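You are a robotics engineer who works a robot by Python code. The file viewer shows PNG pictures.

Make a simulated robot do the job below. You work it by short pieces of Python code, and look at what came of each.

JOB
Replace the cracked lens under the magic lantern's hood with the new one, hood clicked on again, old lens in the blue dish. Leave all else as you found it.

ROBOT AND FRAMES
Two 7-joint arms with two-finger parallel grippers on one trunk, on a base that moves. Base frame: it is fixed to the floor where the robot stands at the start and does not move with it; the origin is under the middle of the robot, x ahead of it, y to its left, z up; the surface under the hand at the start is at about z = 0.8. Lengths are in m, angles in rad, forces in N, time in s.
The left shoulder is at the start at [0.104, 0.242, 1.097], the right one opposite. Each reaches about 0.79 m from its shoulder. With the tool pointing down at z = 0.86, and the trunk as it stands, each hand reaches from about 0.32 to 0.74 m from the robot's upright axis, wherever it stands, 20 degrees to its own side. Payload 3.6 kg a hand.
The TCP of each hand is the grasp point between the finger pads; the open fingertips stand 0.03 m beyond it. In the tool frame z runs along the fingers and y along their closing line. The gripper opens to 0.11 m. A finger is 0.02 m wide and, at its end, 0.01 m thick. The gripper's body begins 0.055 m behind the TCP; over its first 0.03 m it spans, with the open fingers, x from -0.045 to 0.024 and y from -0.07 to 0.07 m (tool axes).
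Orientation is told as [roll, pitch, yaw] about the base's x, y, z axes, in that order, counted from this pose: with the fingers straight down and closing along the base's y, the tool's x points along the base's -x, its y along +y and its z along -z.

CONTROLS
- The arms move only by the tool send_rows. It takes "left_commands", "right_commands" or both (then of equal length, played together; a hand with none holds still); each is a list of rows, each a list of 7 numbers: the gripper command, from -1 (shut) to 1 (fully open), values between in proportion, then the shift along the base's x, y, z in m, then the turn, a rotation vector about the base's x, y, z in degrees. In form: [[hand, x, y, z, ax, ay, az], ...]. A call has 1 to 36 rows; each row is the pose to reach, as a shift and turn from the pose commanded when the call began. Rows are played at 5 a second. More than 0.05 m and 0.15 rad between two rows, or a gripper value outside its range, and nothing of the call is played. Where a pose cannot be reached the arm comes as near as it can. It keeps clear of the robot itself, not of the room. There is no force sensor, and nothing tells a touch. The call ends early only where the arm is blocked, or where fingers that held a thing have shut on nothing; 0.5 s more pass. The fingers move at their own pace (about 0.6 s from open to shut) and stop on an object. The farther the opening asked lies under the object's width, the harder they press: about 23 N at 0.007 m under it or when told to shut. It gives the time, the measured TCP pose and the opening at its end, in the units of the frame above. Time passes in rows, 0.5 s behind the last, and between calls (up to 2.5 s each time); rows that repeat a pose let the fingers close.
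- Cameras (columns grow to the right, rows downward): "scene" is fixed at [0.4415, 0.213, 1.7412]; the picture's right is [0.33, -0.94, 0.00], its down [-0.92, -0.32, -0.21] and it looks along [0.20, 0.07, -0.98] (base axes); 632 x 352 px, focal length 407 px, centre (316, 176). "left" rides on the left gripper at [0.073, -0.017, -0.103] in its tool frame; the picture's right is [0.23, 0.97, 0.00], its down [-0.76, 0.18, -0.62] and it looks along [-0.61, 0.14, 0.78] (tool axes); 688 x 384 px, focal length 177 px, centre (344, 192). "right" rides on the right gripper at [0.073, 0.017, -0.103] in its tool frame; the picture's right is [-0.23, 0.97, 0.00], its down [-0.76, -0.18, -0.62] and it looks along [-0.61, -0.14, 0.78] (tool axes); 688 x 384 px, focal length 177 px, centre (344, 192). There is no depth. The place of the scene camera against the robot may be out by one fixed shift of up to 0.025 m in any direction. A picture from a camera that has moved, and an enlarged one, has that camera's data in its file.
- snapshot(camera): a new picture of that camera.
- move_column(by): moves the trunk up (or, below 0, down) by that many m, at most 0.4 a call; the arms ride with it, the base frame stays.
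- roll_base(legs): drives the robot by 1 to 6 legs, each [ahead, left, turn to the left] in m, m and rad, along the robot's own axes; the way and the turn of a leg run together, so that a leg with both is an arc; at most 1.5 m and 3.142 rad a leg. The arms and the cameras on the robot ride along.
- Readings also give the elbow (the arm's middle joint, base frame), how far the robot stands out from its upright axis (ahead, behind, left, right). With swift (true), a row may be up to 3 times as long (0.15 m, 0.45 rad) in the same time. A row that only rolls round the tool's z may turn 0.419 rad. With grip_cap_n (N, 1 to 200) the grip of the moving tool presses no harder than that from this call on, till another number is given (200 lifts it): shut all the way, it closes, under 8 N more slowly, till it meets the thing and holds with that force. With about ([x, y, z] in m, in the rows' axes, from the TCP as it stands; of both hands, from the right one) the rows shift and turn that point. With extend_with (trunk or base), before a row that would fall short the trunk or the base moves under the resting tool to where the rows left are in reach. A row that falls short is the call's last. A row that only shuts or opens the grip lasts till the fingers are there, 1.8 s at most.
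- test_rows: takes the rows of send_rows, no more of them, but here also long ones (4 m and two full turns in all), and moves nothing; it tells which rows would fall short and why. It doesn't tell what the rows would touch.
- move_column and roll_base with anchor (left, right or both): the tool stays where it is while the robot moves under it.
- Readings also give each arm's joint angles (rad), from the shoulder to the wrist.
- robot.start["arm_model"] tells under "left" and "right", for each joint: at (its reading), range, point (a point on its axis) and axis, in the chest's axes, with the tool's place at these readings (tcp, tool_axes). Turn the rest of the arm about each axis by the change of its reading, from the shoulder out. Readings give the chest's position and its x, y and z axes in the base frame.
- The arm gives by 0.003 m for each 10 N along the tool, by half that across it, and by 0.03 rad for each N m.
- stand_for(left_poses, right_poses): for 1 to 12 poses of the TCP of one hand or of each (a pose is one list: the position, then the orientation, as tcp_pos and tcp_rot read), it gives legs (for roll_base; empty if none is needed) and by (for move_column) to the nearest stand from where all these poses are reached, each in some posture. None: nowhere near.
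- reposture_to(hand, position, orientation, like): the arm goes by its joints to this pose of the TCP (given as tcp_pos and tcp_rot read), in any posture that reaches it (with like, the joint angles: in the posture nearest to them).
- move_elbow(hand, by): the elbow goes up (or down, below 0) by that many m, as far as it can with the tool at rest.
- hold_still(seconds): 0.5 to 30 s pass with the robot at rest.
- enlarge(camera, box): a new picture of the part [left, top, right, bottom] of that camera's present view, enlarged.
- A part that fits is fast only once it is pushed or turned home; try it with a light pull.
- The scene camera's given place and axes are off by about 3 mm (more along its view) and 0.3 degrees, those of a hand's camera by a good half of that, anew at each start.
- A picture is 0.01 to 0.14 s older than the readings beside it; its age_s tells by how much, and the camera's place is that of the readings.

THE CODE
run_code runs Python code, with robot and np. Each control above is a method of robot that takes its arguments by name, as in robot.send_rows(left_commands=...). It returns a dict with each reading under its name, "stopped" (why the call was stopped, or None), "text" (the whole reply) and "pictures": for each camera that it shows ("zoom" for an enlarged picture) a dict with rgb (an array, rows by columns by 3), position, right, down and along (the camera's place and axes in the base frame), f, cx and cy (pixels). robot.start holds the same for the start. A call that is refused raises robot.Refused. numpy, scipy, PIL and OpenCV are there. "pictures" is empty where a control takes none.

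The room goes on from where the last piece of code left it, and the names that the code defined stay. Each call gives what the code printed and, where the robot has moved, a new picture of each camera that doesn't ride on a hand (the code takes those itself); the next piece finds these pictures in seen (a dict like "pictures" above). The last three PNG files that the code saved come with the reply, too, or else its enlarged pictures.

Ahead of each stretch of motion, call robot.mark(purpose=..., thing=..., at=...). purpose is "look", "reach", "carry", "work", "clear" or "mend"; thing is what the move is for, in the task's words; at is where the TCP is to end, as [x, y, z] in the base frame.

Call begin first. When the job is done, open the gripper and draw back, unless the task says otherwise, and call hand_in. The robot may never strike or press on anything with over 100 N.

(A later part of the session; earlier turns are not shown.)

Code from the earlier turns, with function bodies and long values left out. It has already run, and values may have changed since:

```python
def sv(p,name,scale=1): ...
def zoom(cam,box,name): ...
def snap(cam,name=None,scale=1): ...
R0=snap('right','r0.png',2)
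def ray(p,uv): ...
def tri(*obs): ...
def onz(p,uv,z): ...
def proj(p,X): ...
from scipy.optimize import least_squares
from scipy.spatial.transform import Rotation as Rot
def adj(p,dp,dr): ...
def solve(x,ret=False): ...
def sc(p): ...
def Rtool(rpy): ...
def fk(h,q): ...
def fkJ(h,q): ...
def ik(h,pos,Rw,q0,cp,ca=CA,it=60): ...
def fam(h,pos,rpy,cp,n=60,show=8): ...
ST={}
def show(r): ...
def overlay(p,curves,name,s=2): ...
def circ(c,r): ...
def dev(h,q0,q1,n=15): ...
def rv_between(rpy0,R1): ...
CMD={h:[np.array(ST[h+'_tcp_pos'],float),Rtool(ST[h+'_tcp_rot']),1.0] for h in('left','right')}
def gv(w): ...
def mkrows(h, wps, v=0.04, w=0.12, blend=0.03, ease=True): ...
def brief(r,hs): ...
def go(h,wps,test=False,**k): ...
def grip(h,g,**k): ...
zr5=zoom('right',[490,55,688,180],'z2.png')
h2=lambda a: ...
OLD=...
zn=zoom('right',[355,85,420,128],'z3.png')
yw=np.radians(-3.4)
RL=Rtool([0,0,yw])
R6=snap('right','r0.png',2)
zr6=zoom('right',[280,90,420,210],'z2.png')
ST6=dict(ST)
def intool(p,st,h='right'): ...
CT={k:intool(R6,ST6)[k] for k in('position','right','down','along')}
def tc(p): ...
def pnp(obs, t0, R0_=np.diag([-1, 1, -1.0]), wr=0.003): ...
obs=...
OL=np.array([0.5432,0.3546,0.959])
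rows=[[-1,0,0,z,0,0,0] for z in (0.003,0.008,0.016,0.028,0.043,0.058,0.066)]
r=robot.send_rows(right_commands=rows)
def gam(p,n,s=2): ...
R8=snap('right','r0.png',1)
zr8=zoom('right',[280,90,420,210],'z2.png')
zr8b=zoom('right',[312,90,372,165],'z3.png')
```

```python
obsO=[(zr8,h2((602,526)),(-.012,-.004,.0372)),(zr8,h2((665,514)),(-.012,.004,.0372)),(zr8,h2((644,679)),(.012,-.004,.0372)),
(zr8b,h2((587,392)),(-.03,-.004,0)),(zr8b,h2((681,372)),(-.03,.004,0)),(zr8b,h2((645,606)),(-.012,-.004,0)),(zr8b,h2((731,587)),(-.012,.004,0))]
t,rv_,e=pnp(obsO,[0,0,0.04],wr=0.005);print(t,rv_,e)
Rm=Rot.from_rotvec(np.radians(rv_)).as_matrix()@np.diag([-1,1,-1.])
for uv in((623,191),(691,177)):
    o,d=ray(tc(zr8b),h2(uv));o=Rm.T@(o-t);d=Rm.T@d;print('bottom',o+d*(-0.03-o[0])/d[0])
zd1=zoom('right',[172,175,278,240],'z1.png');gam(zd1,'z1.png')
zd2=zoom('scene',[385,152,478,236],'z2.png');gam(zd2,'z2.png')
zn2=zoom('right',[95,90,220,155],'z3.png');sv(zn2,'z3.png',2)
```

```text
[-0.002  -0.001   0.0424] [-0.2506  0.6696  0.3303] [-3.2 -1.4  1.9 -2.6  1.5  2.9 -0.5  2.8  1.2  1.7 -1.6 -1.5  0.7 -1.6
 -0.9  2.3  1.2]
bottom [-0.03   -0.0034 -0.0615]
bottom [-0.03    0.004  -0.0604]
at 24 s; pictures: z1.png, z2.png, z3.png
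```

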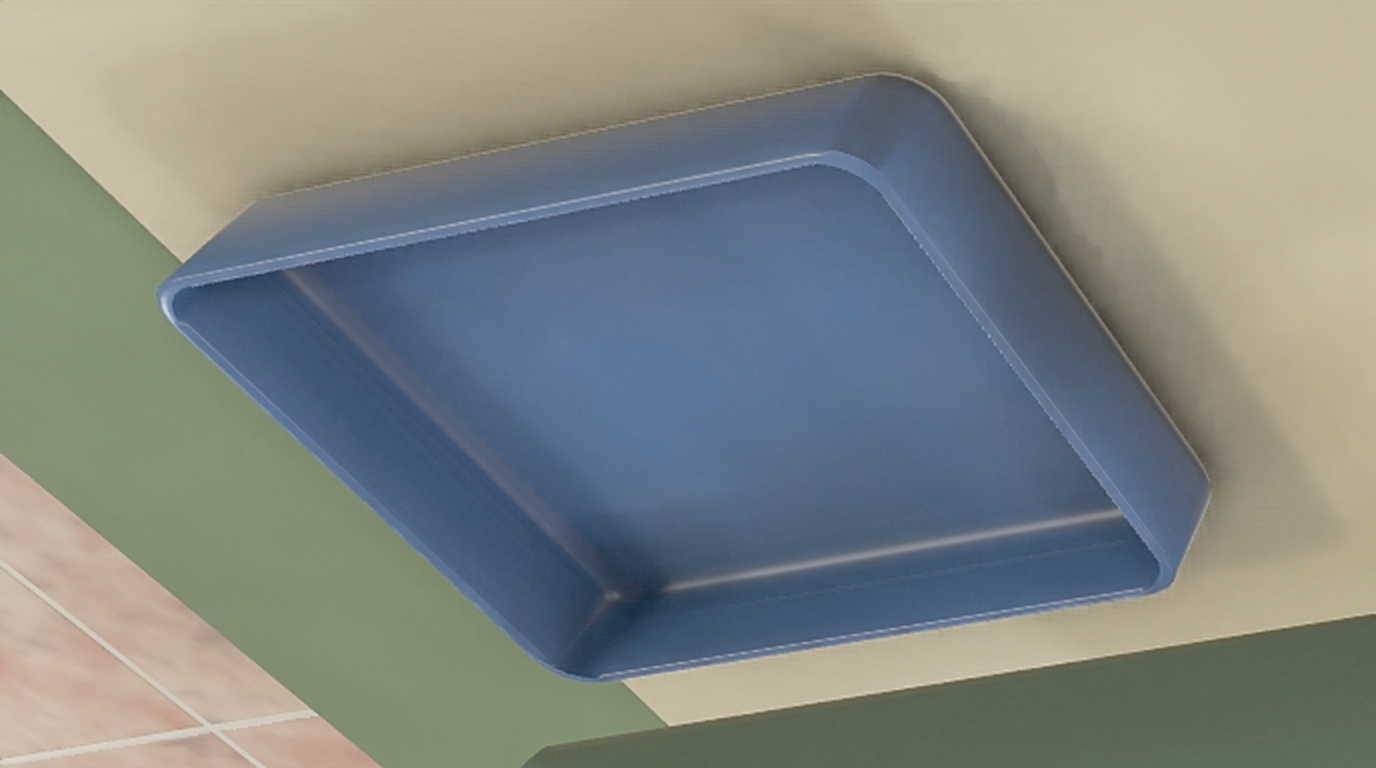

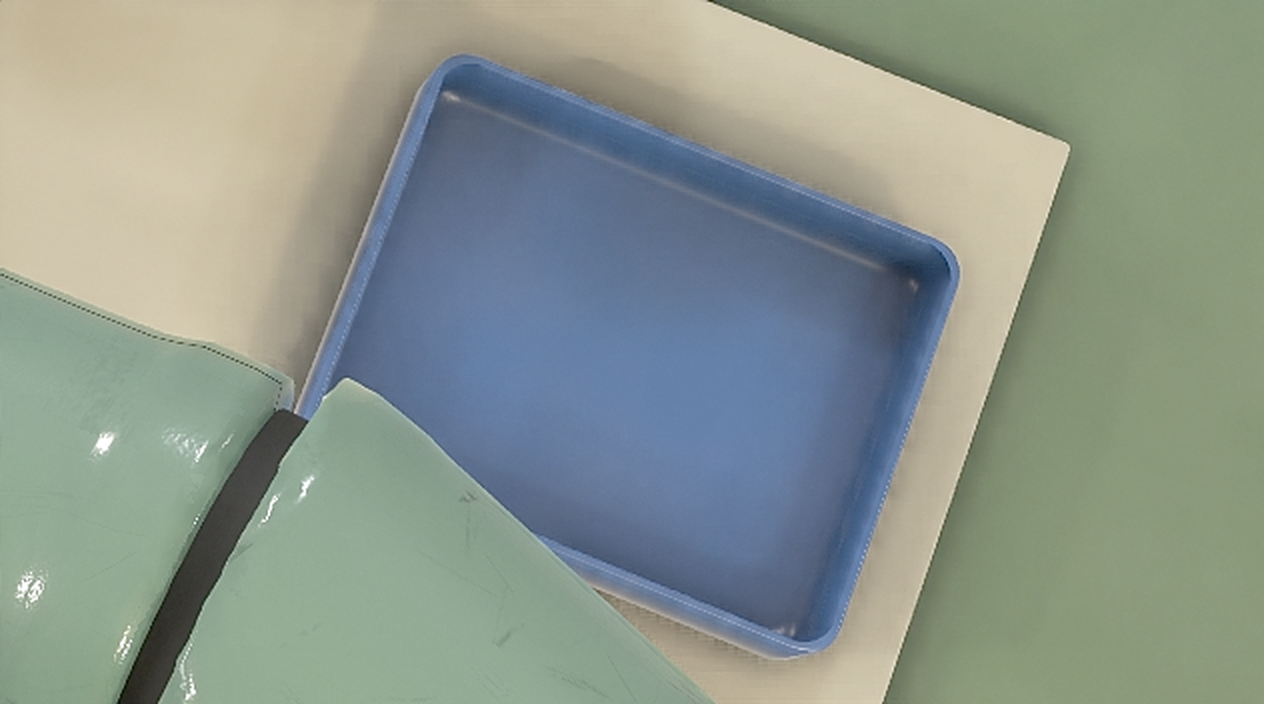

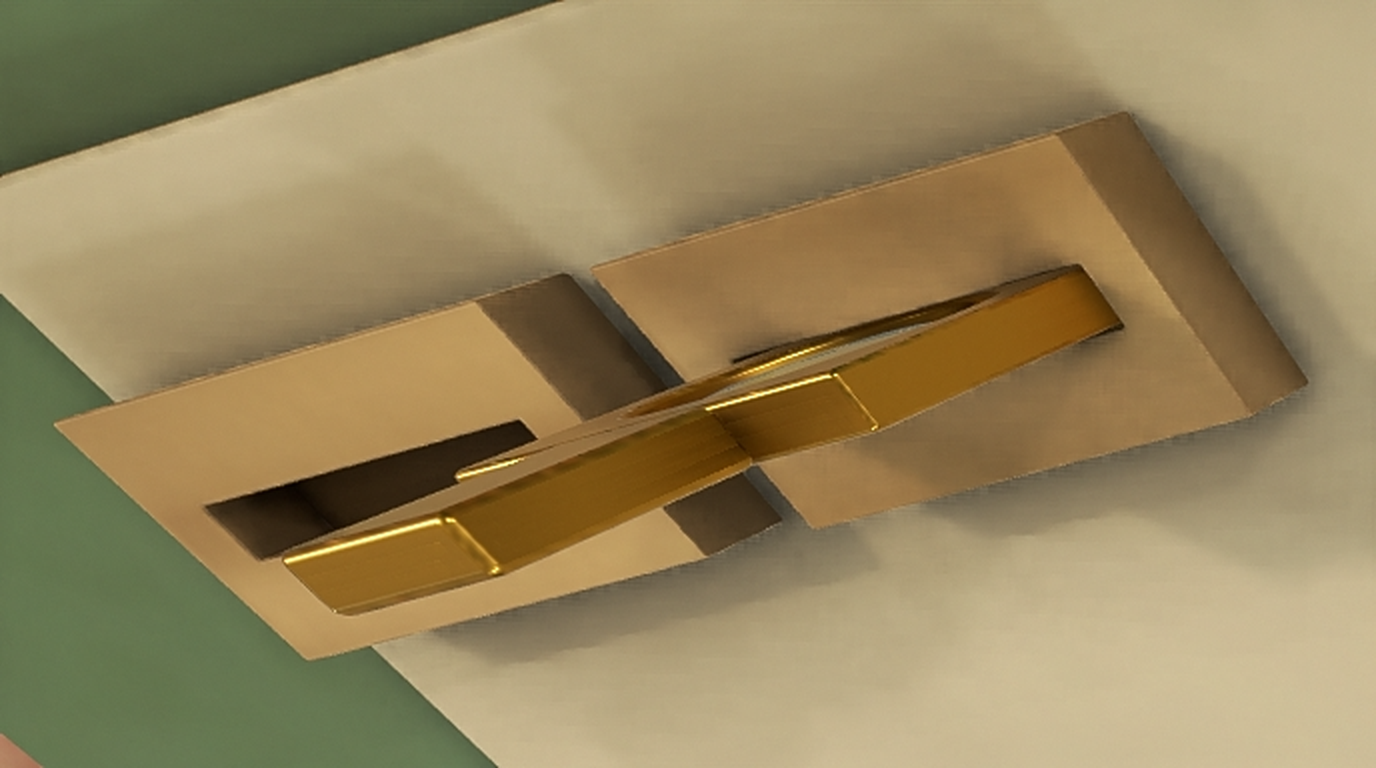

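```python
print('floor corner',tri((zd1,h2((613,597))),(sc(zd2),h2((914,286)))))
print('rim +x-y',tri((zd1,h2((570,678))),(sc(zd2),h2((955,250)))))
print('rim +x+y',tri((zd1,h2((1168,588))),(sc(zd2),h2((450,56)))))
print('rim -x-y',tri((zd1,h2((158,290))),(sc(zd2),h2((824,650)))))
for n,a,b in (('stand bot',(1129,112),(998,75)),('stand top',(1056,135),(1035,100)),('stand top2',(591,268),(271,241)),('tab -x-y',(281,558),(690,583)),('tab -x+y',(449,511),(963,536)),('tab +x+y',(502,574),(961,622)),('tab +x-y',(338,615),(694,667)),('sh -x+y',(838,369),(1053,390)),('sh -x-y',(454,473),(431,501))):
    print(n,tri((zn2,h2(a)),(zn,h2(b))))
al=np.radians(52);RD=Rtool([al,0,yw]);print(RD)
E=np.array([0.675,0.078,0.8165+0.004*np.sin(al)]);TD=E-0.101*RD[:,2];print(TD)
for pt in ([0,-.07,-.055],[0,-.014,.03],[0,-.04,.03],[0,-.045,0.0],[0,-.045,-0.03]):print(pt,TD+RD@pt)
go('right',[(OL+[0,0,0.10],None,None),(OL+[0.02,-0.07,0.10],None,None),(TD+[0,0,0.06],RD,None),(TD+[0,0,0.012],None,None)],test=True,blend=0.02)
```

```text
floor corner (array([ 0.7192, -0.0429,  0.8166]), array([0.0002, 0.0002]))
rim +x-y (array([ 0.7256, -0.0461,  0.8345]), array([0.0013, 0.0013]))
rim +x+y (array([0.7322, 0.0983, 0.8382]), array([0.0001, 0.0001]))
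rim -x-y (array([ 0.6115, -0.0413,  0.8326]), array([0.0006, 0.0006]))
stand bot (array([0.4587, 0.1328, 0.8086]), array([0.0004, 0.0004]))
stand top (array([0.4587, 0.1326, 0.824 ]), array([0.0004, 0.0004]))
stand top2 (array([0.4536, 0.0528, 0.8233]), array([0.0005, 0.0005]))
tab -x-y (array([0.4718, 0.0798, 0.9083]), array([0.0004, 0.0004]))
tab -x+y (array([0.4733, 0.1034, 0.9081]), array([0.0005, 0.0005]))
tab +x+y (array([0.4805, 0.1029, 0.9088]), array([0.0005, 0.0005]))
tab +x-y (array([0.4789, 0.0795, 0.9087]), array([0.0006, 0.0006]))
sh -x+y (array([0.4742, 0.1216, 0.8702]), array([0.0005, 0.0005]))
sh -x-y (array([0.4703, 0.0619, 0.8704]), array([0.0006, 0.0006]))
[[-0.9982  0.0365  0.0467]
 [ 0.0593  0.6146  0.7866]
 [ 0.      0.788  -0.6157]]
[ 0.6703 -0.0014  0.8818]
[0, -0.07, -0.055] [ 0.6652 -0.0877  0.8605]
[0, -0.014, 0.03] [0.6712 0.0135 0.8523]
[0, -0.04, 0.03] [ 0.6702 -0.0024  0.8318]
[0, -0.045, 0.0] [ 0.6686 -0.0291  0.8464]
[0, -0.045, -0.03] [ 0.6672 -0.0527  0.8648]
14 TEST right hand would fall short: row 11, 12, 13, 14 (row 11: joint 7 at its end (1 is at the shoulder); short by 0.009 m and 0.017 rad; another posture of the arm reaches the last pose; with extend_with the robot looks for a place from which the rows are in reach)
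at 24 s; pictures: scene
```

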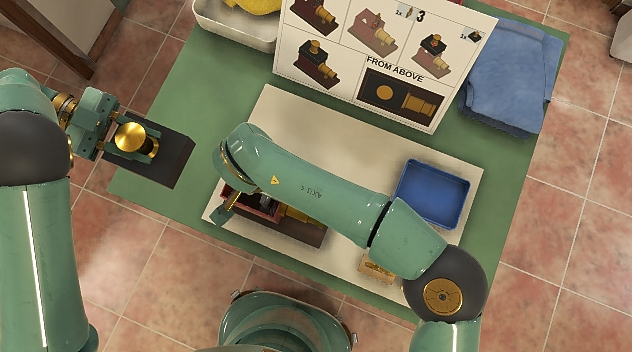

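```python
al=np.radians(56)
for yd in (-22,-30,-38):
    y=np.radians(yd);RD=Rtool([al,0,y]);hd=np.array([-np.sin(y),np.cos(y),0])
    E=np.array([0.672,0.029,0.8155+0.004*np.sin(al)])+0.041*hd;TD=E-0.101*RD[:,2]
    W=[(OL+[0,0,0.098],None,None),(OL+[0.015,-0.05,0.10],None,None),(TD+[0,0,0.06],RD,None),(TD+[0,0,0.008],None,None)]
    t=robot.test_rows(right_commands=mkrows('right',W+[(TD-[0,0,0.005],None,None),(TD-0.04*hd+[0,0,0.015],None,None)],blend=0.02)[0])['text'];print(yd,t)
    if 'every row' in t:
        robot.mark(purpose='carry',thing='cracked lens to the blue dish',at=list(map(float,TD)))
        r=go('right',W,blend=0.02,v=0.035);ST9=dict(ST)
        R9=snap('right','r0.png',2);zr9=zoom('right',[270,60,430,200],'z2.png');gam(zr9,'z2.png');zs9=zoom('scene',[380,145,500,255],'z3.png')
        break
```

```text
-22 right hand would fall short: row 14, 15 (row 14: joint 7 at its end (1 is at the shoulder); short by 0.016 m and 0.0 rad; another posture of the arm reaches the last pose; with extend_with the robot looks for a place from which the rows are in reach)
-30 every row is in reach
right t 27.4 pos [ 0.6481 -0.0111  0.8818] cmd [ 0.6506 -0.008   0.8833] rot [0.973, -0.001, -0.524] roterr [-0.25  0.08 -0.02] w 0.0075 
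   q [1.159, 1.073, -1.408, 1.613, -1.103, 0.59, -2.852] elbow [0.3243, -0.2635, 1.0912] chest [0.1564, 0.2354, 1.1807]
at 27 s; pictures: scene, r0.png, z2.png, z3.png
```

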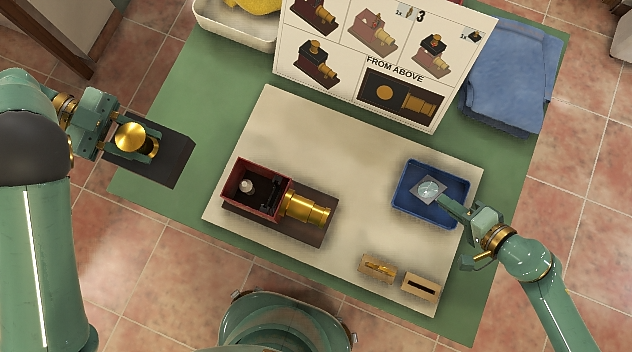

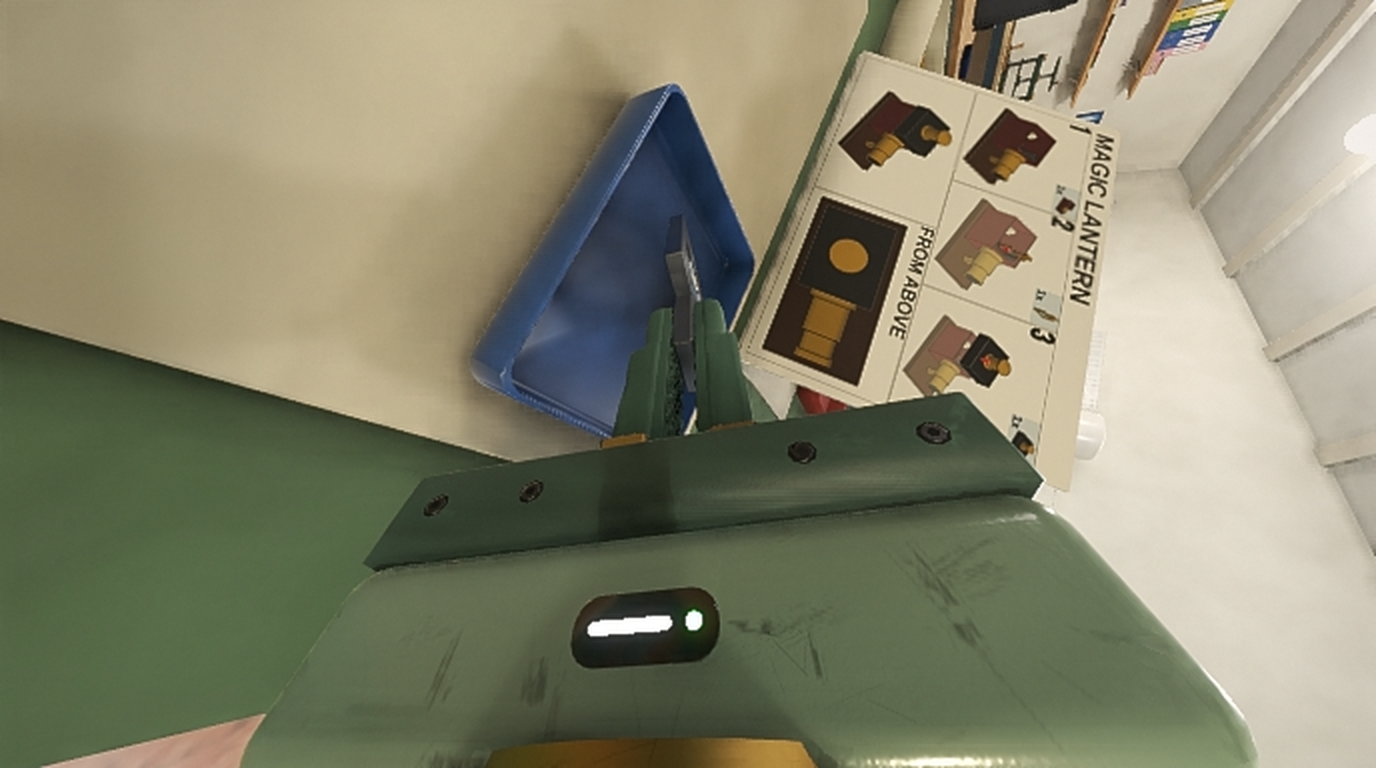

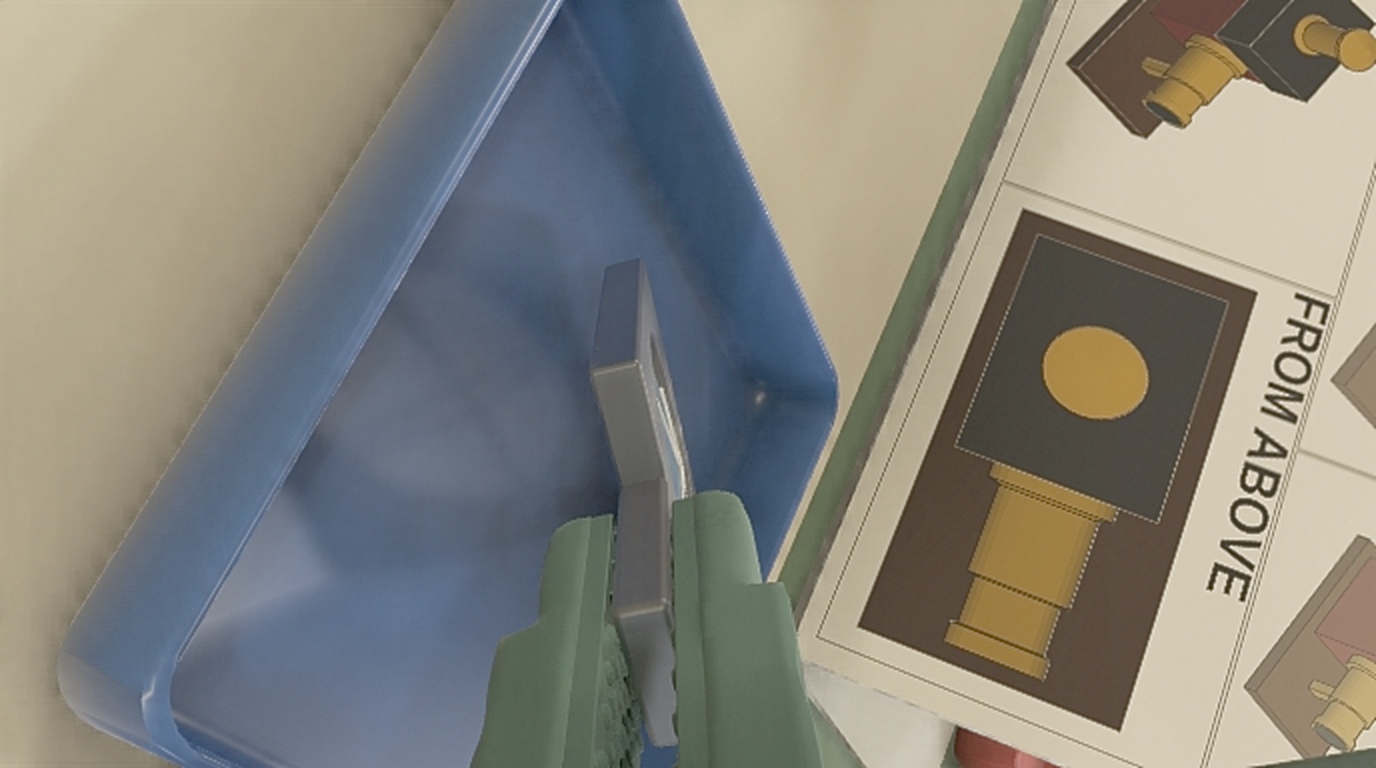

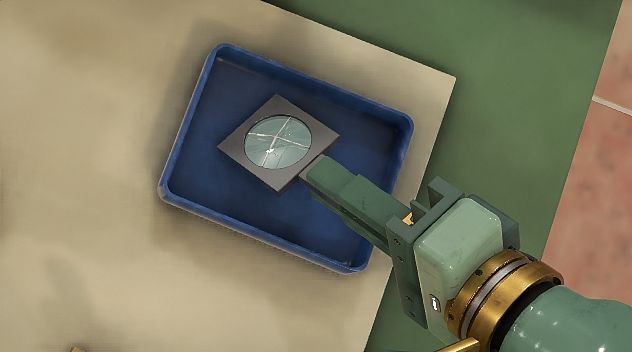

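```python
print('floor fillet',tri((zr9,h2((760,398))),(sc(zd2),h2((452,98)))))
print('lens edge upper',tri((zr9,h2((640,259))),(sc(zs9),(218,146))))
print('rim',tri((zr9,h2((838,395))),(sc(zd2),h2((450,56)))))
zslot=zoom('scene',[255,170,295,215],'z1.png');gam(zslot,'z1.png')
```

```text
floor fillet (array([0.7273, 0.0914, 0.821 ]), array([0.0009, 0.0009]))
lens edge upper (array([0.6643, 0.0763, 0.828 ]), array([0.0005, 0.0005]))
rim (array([0.7333, 0.0975, 0.8382]), array([0.0013, 0.0013]))
at 27 s; pictures: z1.png
```

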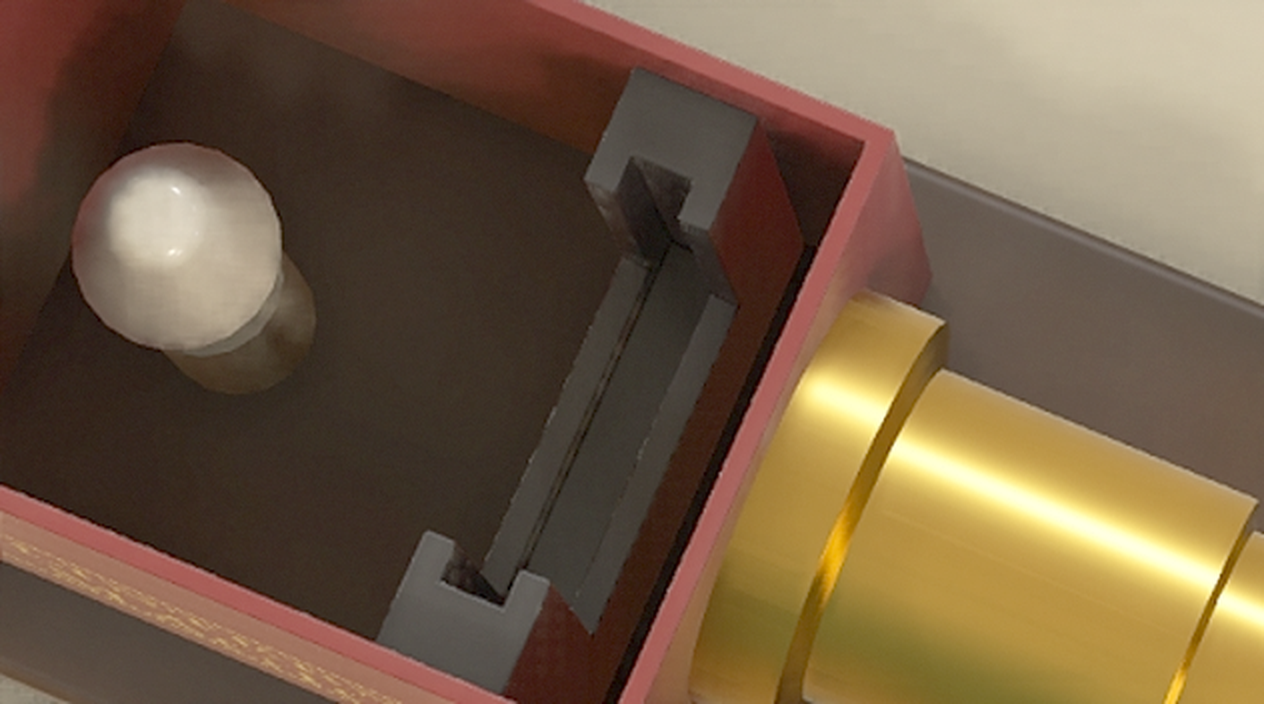

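```python
P=CMD['right'][0].copy()
rows=[[-1,0,0,-0.003,0,0,0],[-1,0,0,-0.005,0,0,0]]
r=robot.send_rows(right_commands=rows);CMD['right'][0]=P+[0,0,-0.005];P=CMD['right'][0].copy();brief(r,['right'])
back=-0.045*hd+np.array([0,0,0.022])
robot.mark(purpose='clear',thing='cracked lens',at=list(map(float,P+back)))
rows=[[gv(w),0,0,0,0,0,0] for w in (0.014,0.024,0.034,0.044)]+[[gv(0.044),*map(float,-a*hd+np.array([0,0,b])),0,0,0] for a,b in ((0.006,0.001),(0.018,0.006),(0.032,0.013),(0.045,0.022))]
t=robot.test_rows(right_commands=rows)['text'];print(t)
if 'every row' in t:
    r=robot.send_rows(right_commands=rows);CMD['right'][0]=P+back;CMD['right'][2]=gv(0.044);brief(r,['right'])
R10=snap('right','r0.png',2);zs10=zoom('scene',[380,145,500,255],'z3.png')
```

```text
right t 28.1 pos [ 0.6474 -0.0089  0.8771] cmd [ 0.6506 -0.008   0.8783] rot [0.974, -0.002, -0.522] roterr [-0.23 -0.    0.09] w 0.0075 
   q [1.148, 1.065, -1.405, 1.602, -1.098, 0.588, -2.862] elbow [0.3291, -0.2661, 1.0848] chest [0.1564, 0.2354, 1.1807]
every row is in reach
right t 31.2 pos [ 0.6263 -0.0462  0.9016] cmd [ 0.6281 -0.047   0.9003] rot [0.97, 0.001, -0.52] roterr [-0.34  0.26  0.21] w 0.0437 
   q [1.129, 1.201, -1.354, 1.676, -1.054, 0.663, -2.936] elbow [0.2943, -0.2858, 1.1057] chest [0.1563, 0.2354, 1.1807]
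at 31 s; pictures: scene, r0.png, z3.png
```

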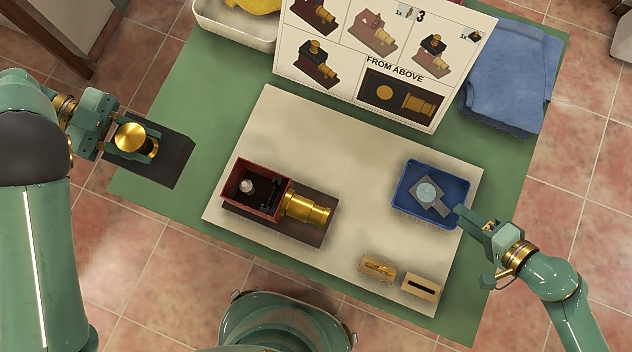

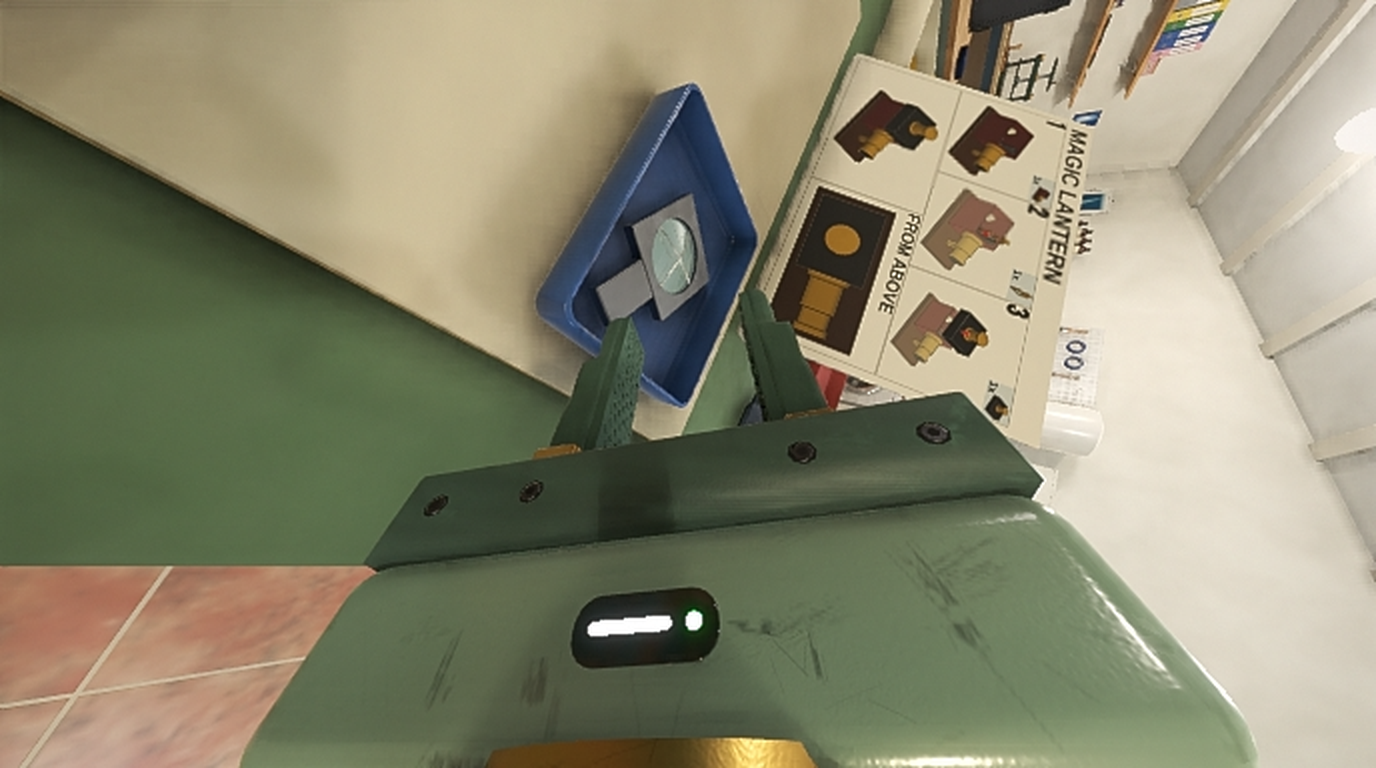

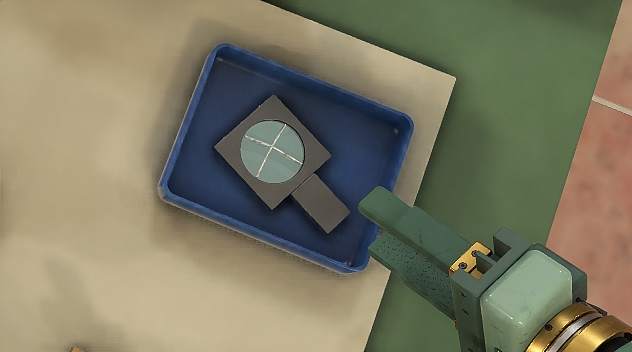

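```python
NL=np.array([0.4768,0.0908,0.9135]);RN=Rtool([0,0,yw-np.pi/2])
robot.mark(purpose='reach',thing='new lens',at=list(map(float,NL)))
r=go('right',[(NL+[0.012,-0.012,0.07],RN,gv(0.026)),(NL+[0,0,0.04],None,None)],v=0.035,blend=0.02);ST11=dict(ST)
R11=snap('right','r0.png',1);zr11=zoom('right',[280,90,420,210],'z2.png');sv(zr11,'z2.png',2)
```

```text
right t 34.4 pos [0.4752 0.089  0.9531] cmd [0.4768 0.0908 0.9535] rot [-0.001, 0.002, -1.632] roterr [ 0.12  0.05 -0.11] w 0.0256 
   q [1.723, 0.74, -1.693, 2.238, -2.199, 1.775, -0.56] elbow [0.4249, -0.1958, 1.1736] chest [0.1563, 0.2355, 1.1807]
at 34 s; pictures: scene, r0.png, z2.png
```

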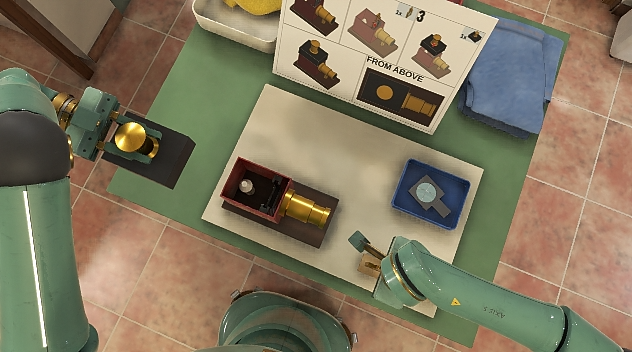

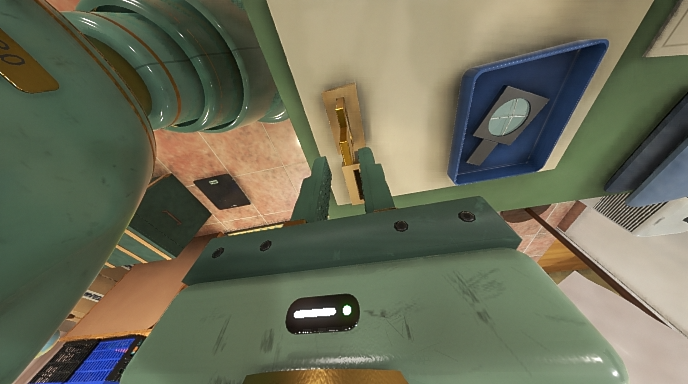

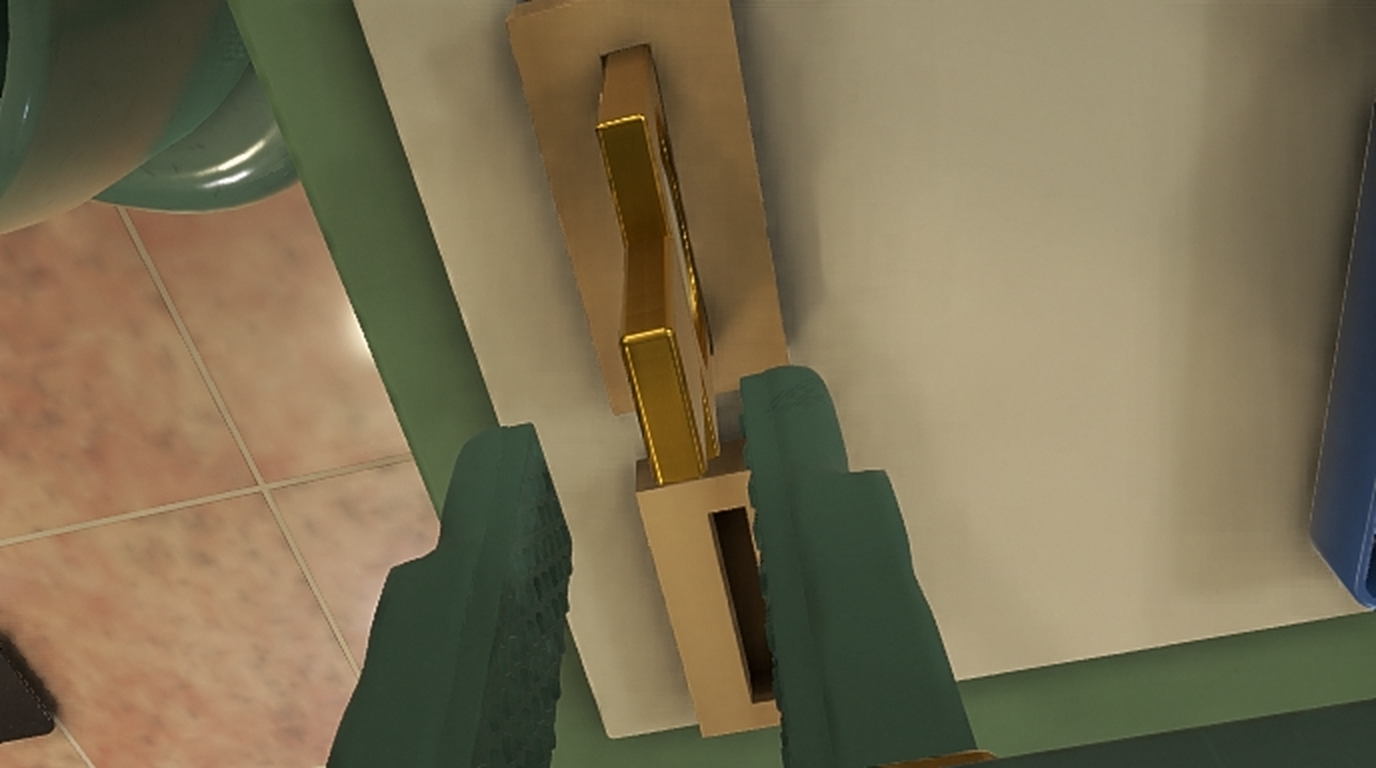

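```python
M=[(-.012,-.004,.0372),(-.012,.004,.0372),(.012,.004,.0372),(.012,-.004,.0372),(-.03,-.004,0),(-.03,.004,0),(.03,.004,0)]
un=[(619,337),(673,326),(707,476),(657,486),(596,125),(645,114),(719,455)]
uo=[(614,379),(667,369),(701,513),(652,520),(591,161),(640,151),(715,485)]
print('new',pnp([(zr11,h2(u),m) for u,m in zip(un,M)],[0,0,0.08],wr=0.001))
print('old',pnp([(zr6,h2(u),m) for u,m in zip(uo,M)],[0,0,0.08],wr=0.001))
X=[]
for a,b,c in zip(un[:4],[(963,536),(961,622),(694,667),(690,583)],[(449,511),(502,574),(338,615),(281,558)]):
    t=tri((zr11,h2(a)),(zn,h2(b)),(zn2,h2(c)));print(t,tri((zr11,h2(a)),(zn,h2(b)))[0]);X.append(t[0])
def w2t(p,X):
    v=np.array(X)-p['position'];return CT['position']+sum((v@p[k])*CT[k] for k in('right','down','along'))
print('new tab in tool',w2t(zr11,np.mean(X,0)),'old',w2t(zr6,[0.5427,0.3551,0.9552]))
print(zr11['position'],zr6['position'])
```

```text
new (array([0.0025, 0.0014, 0.0819]), array([-0.0209,  0.0413,  0.028 ]), array([-1.4, -0.7,  1.1, -2.1,  1.7, -0.7, -0.2, -0.1, -1.7,  1.8, -0.2,
        0.4,  0.9,  2.1, -0.4,  0.7,  0.5]))
old (array([-0.0019, -0.0004,  0.0791]), array([-0.0262,  0.0548,  0.0288]), array([-1.7, -1.7,  1.2, -3.6,  2.1, -0.8, -0.4,  1.8, -1.6,  2.7, -0.2,
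        0.7,  0.6,  1.9, -0.5,  1. ,  0.5]))
(array([0.4733, 0.103 , 0.9083]), array([0.0007, 0.0006, 0.0008])) [0.4734 0.1029 0.9098]
(array([0.4806, 0.1025, 0.9088]), array([0.0007, 0.0005, 0.0007])) [0.4808 0.1024 0.9099]
(array([0.479 , 0.0791, 0.9089]), array([0.0008, 0.0005, 0.0009])) [0.4792 0.0791 0.9101]
(array([0.4717, 0.0794, 0.9086]), array([0.0007, 0.0005, 0.0007])) [0.4718 0.0794 0.9099]
new tab in tool [0.003  0.0011 0.0448] old [-0.002  -0.0005  0.0419]
[0.4955 0.1605 1.0564] [0.4674 0.3757 1.0998]
at 34 s; pictures: none, as the robot has not moved
```

```python
NL=NL+RN@np.array([0.0030,0.0016,0.0026]);print(NL)
r=go('right',[(NL,None,None)],v=0.02)
if r and not r['stopped']:
    r=grip('right',-1);ST12=dict(ST)
    zr12=zoom('right',[280,90,420,210],'z2.png');sv(zr12,'z2.png',2)
```

```text
[0.4786 0.0937 0.9109]
right t 35.6 pos [0.4763 0.0908 0.9108] cmd [0.4786 0.0937 0.9109] rot [-0.001, 0.004, -1.63] roterr [0.23 0.04 0.01] w 0.0256 
   q [1.634, 0.721, -1.747, 2.199, -2.283, 1.702, -0.531] elbow [0.4285, -0.1937, 1.1496] chest [0.1563, 0.2355, 1.1807]
right t 36.5 pos [0.4778 0.092  0.9114] cmd [0.4786 0.0937 0.9109] rot [0.003, -0.005, -1.63] roterr [-0.3  -0.15  0.01] w 0.0075 
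   q [1.639, 0.716, -1.751, 2.199, -2.288, 1.707, -0.529] elbow [0.4283, -0.1876, 1.1514] chest [0.1563, 0.2357, 1.1807]
at 36 s; pictures: scene, z2.png
```

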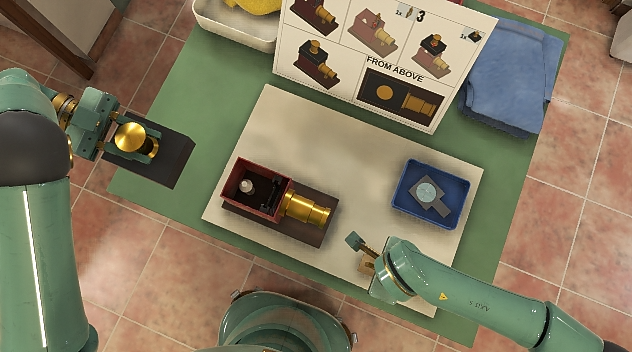

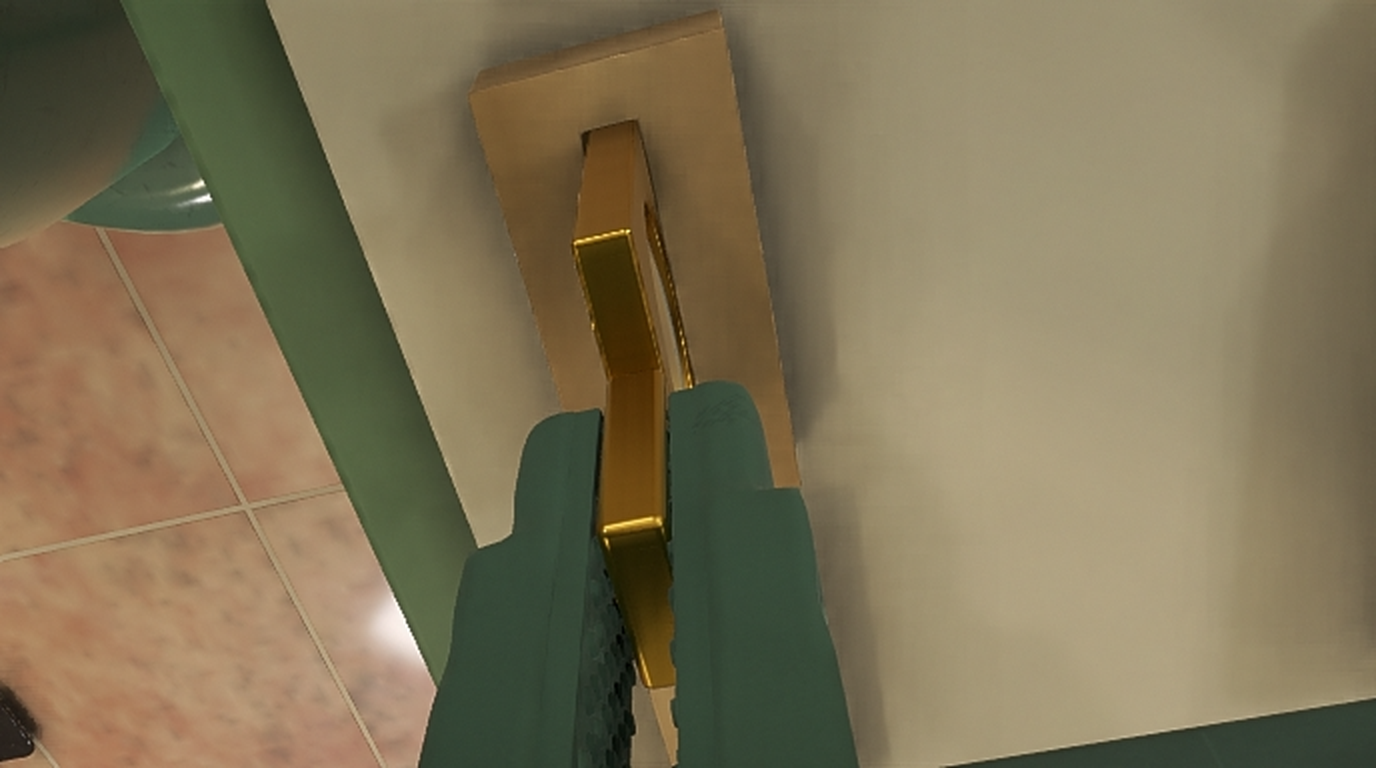

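```python
robot.mark(purpose='carry',thing='new lens',at=list(map(float,OL)))
Rmid=Rtool([0,0,yw-np.radians(25)])
r=go('right',[(NL+[0,0,0.05],None,None),(np.array([0.52,0.24,1.055]),Rmid,None),(OL+[0,0,0.098],RL,None),(OL+[0,0,0.066],None,None)],v=0.028,w=0.13,blend=0.015);ST13=dict(ST)
R13=snap('right','r0.png',1);zr13=zoom('right',[280,90,420,210],'z2.png');gam(zr13,'z2.png')
zr13b=zoom('right',[312,90,372,165],'z3.png');gam(zr13b,'z3.png')
print(R13['position'],R13['along'],R13['right'])
```

```text
right t 40.2 pos [0.5431 0.3554 1.0259] cmd [0.5432 0.3546 1.025 ] rot [0.003, -0.001, -0.059] roterr [ 0.17 -0.07  0.02] w 0.0075 
   q [1.955, -0.169, -1.73, 1.288, -1.833, 1.742, -2.197] elbow [0.4721, 0.0759, 1.2441] chest [0.1564, 0.2358, 1.1807]
[0.4699 0.3766 1.1268] [ 0.5987 -0.1754 -0.7815] [0.2827 0.9592 0.0014]
at 40 s; pictures: scene, r0.png, z2.png, z3.png
```

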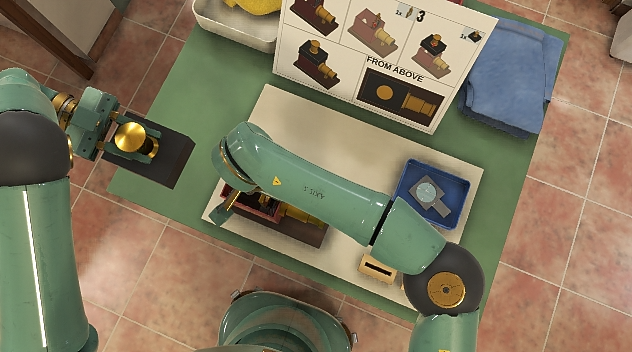

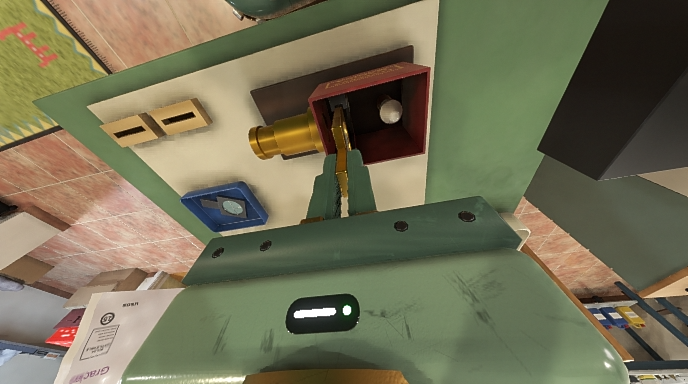

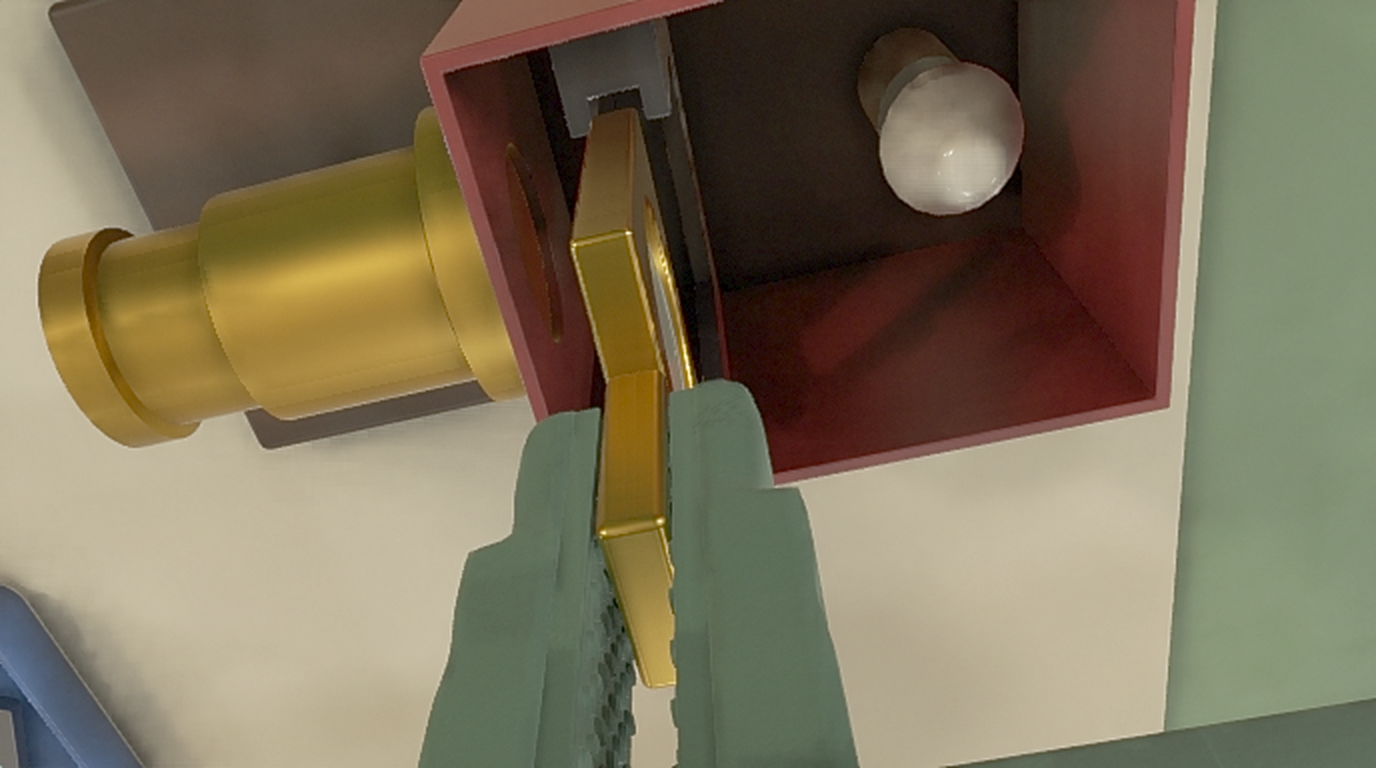

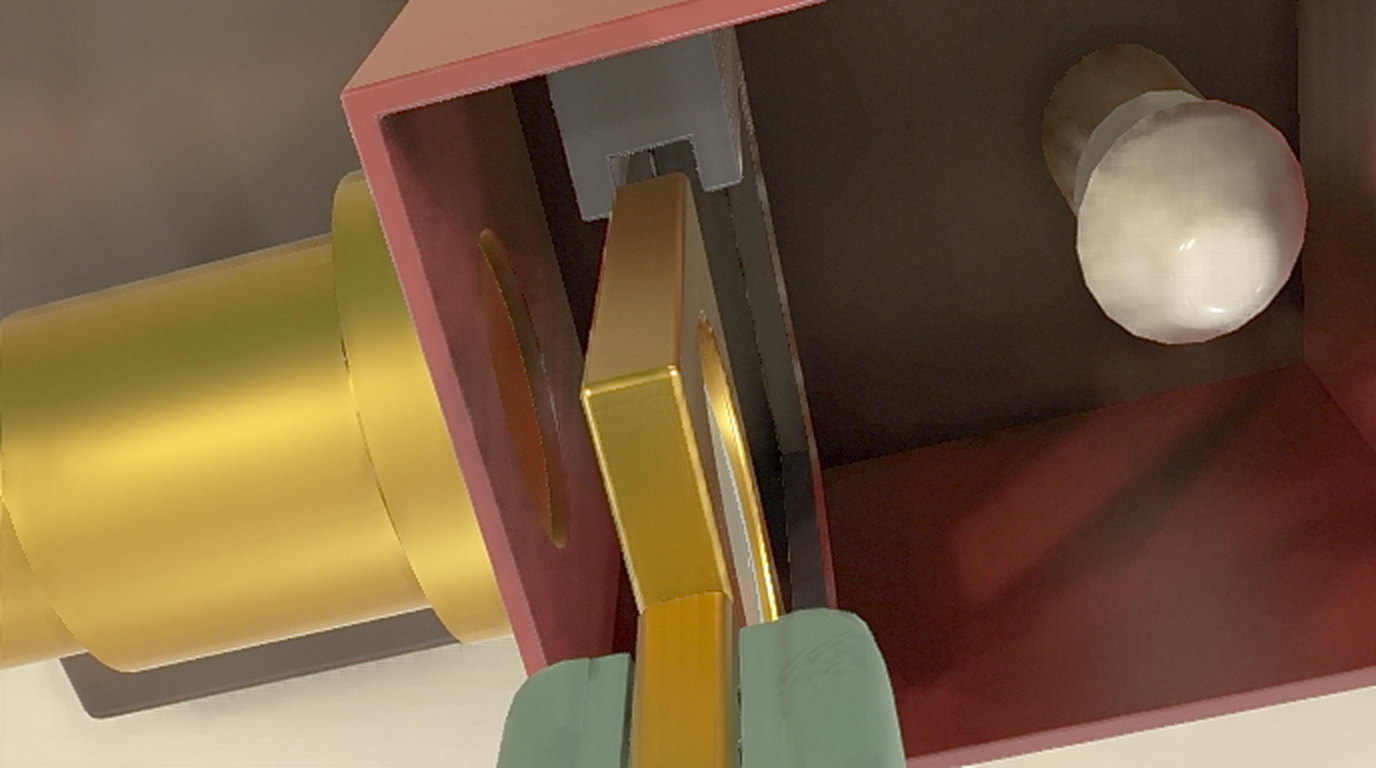

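```python
SL=np.array([onz(sc(zslot),h2(u),0.917) for u in [(631,155),(692,180),(502,605),(441,580)]]);print(SL,SL.mean(0),np.linalg.norm(SL[0]-SL[1]),np.linalg.norm(SL[1]-SL[2]))
def lant(p,pb,rim,slot):
    obs=[(p,h2(rim[0]),(-.0445,-.0276,.0115)),(p,h2(rim[1]),(.0445,.0912,.0115)),(pb,h2(slot[0]),(-.0307,-.0046,0)),(pb,h2(slot[1]),(-.0307,.0046,0))]
    return pnp(obs,[0,0,0.1],wr=0.001)
for nm,p,pb,rim,slot,bot,sh in (('old',zr8,zr8b,[(429,62),(1178,411)],[(620,161),(707,140)],[(623,191),(691,177)],[(587,392),(681,372)]),('new',zr13,zr13b,[(420,58),(1169,407)],[(607,156),(693,135)],[(615,188),(685,172)],[(581,391),(679,367)])):
    t,_,e=lant(p,pb,rim,slot);print(nm,t,e)
    print('  slot',np.mean([onz(tc(pb),h2(u),t[2]) for u in slot],0))
    print('  bot',np.mean([onz(tc(pb),h2(u),0.1015) for u in bot],0),' sh',np.mean([onz(tc(pb),h2(u),0.0415) for u in sh],0))
    print('  down in tool',w2t(pb,pb['position']+[0,0,-1])-CT['position'])
zs13=zoom('scene',[235,165,315,230],'z1.png');gam(zs13,'z1.png')
```

```text
[[0.5724 0.3571 0.917 ]
 [0.5719 0.3484 0.917 ]
 [0.5115 0.352  0.917 ]
 [0.5119 0.3606 0.917 ]] [0.5419 0.3545 0.917 ] 0.008707267927313106 0.06057117579304644
old [0.0002 0.0008 0.1066] [-0.1  0.5  1.  -1.7  0.3  0.6 -1.1  0.4 -0.2 -0.1  1.1]
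  slot [0.031  0.0009 0.1066]
  bot [ 0.0291 -0.0002  0.1015]  sh [ 0.0286 -0.0008  0.0415]
  down in tool [0.0013 0.0001 1.0001]
new [ 0.0009 -0.0006  0.1075] [ 0.1  0.8  1.  -1.6  0.   0.4 -1.   0.2 -0.2 -0.1  1.1]
  slot [ 0.0316 -0.0004  0.1075]
  bot [ 0.0296 -0.0008  0.1015]  sh [ 0.0289 -0.001   0.0415]
  down in tool [ 0.0027 -0.0011  1.    ]
at 40 s; pictures: z1.png
```

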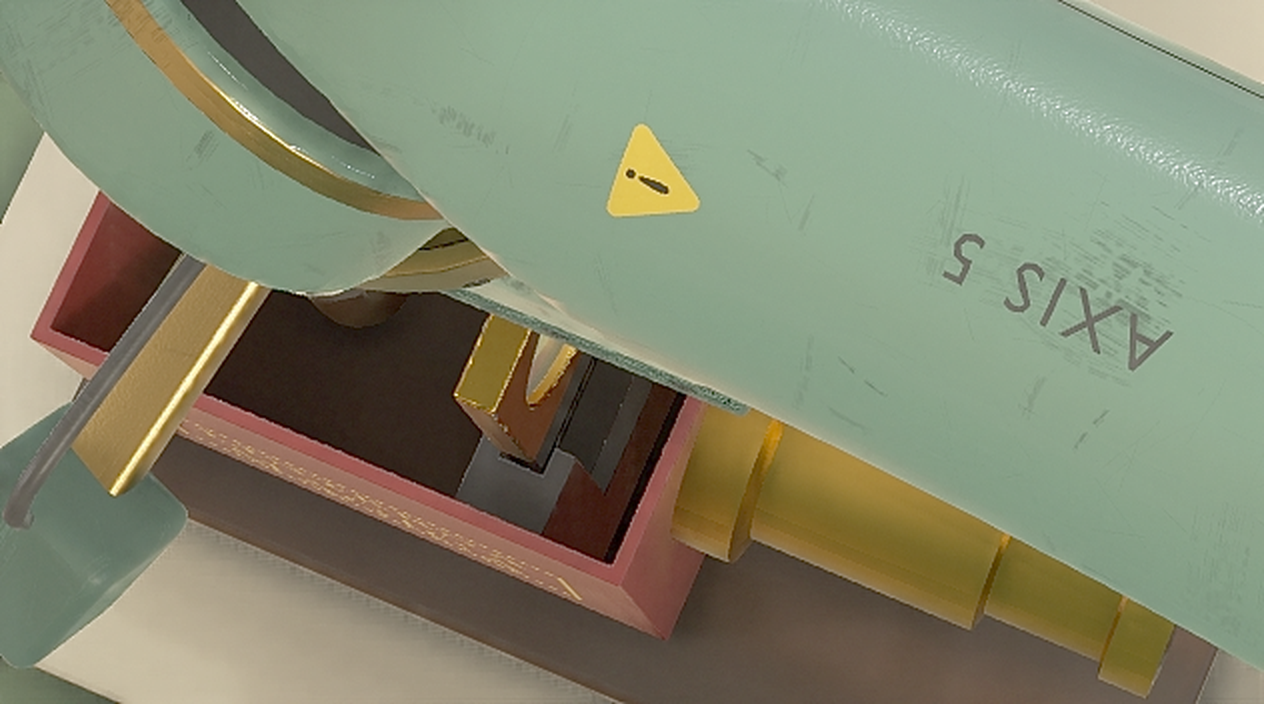

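```python
zs13b=zoom('scene',[252,188,280,214],'z1.png');gam(zs13b,'z1.png')
```

```text
at 40 s; pictures: z1.png
```

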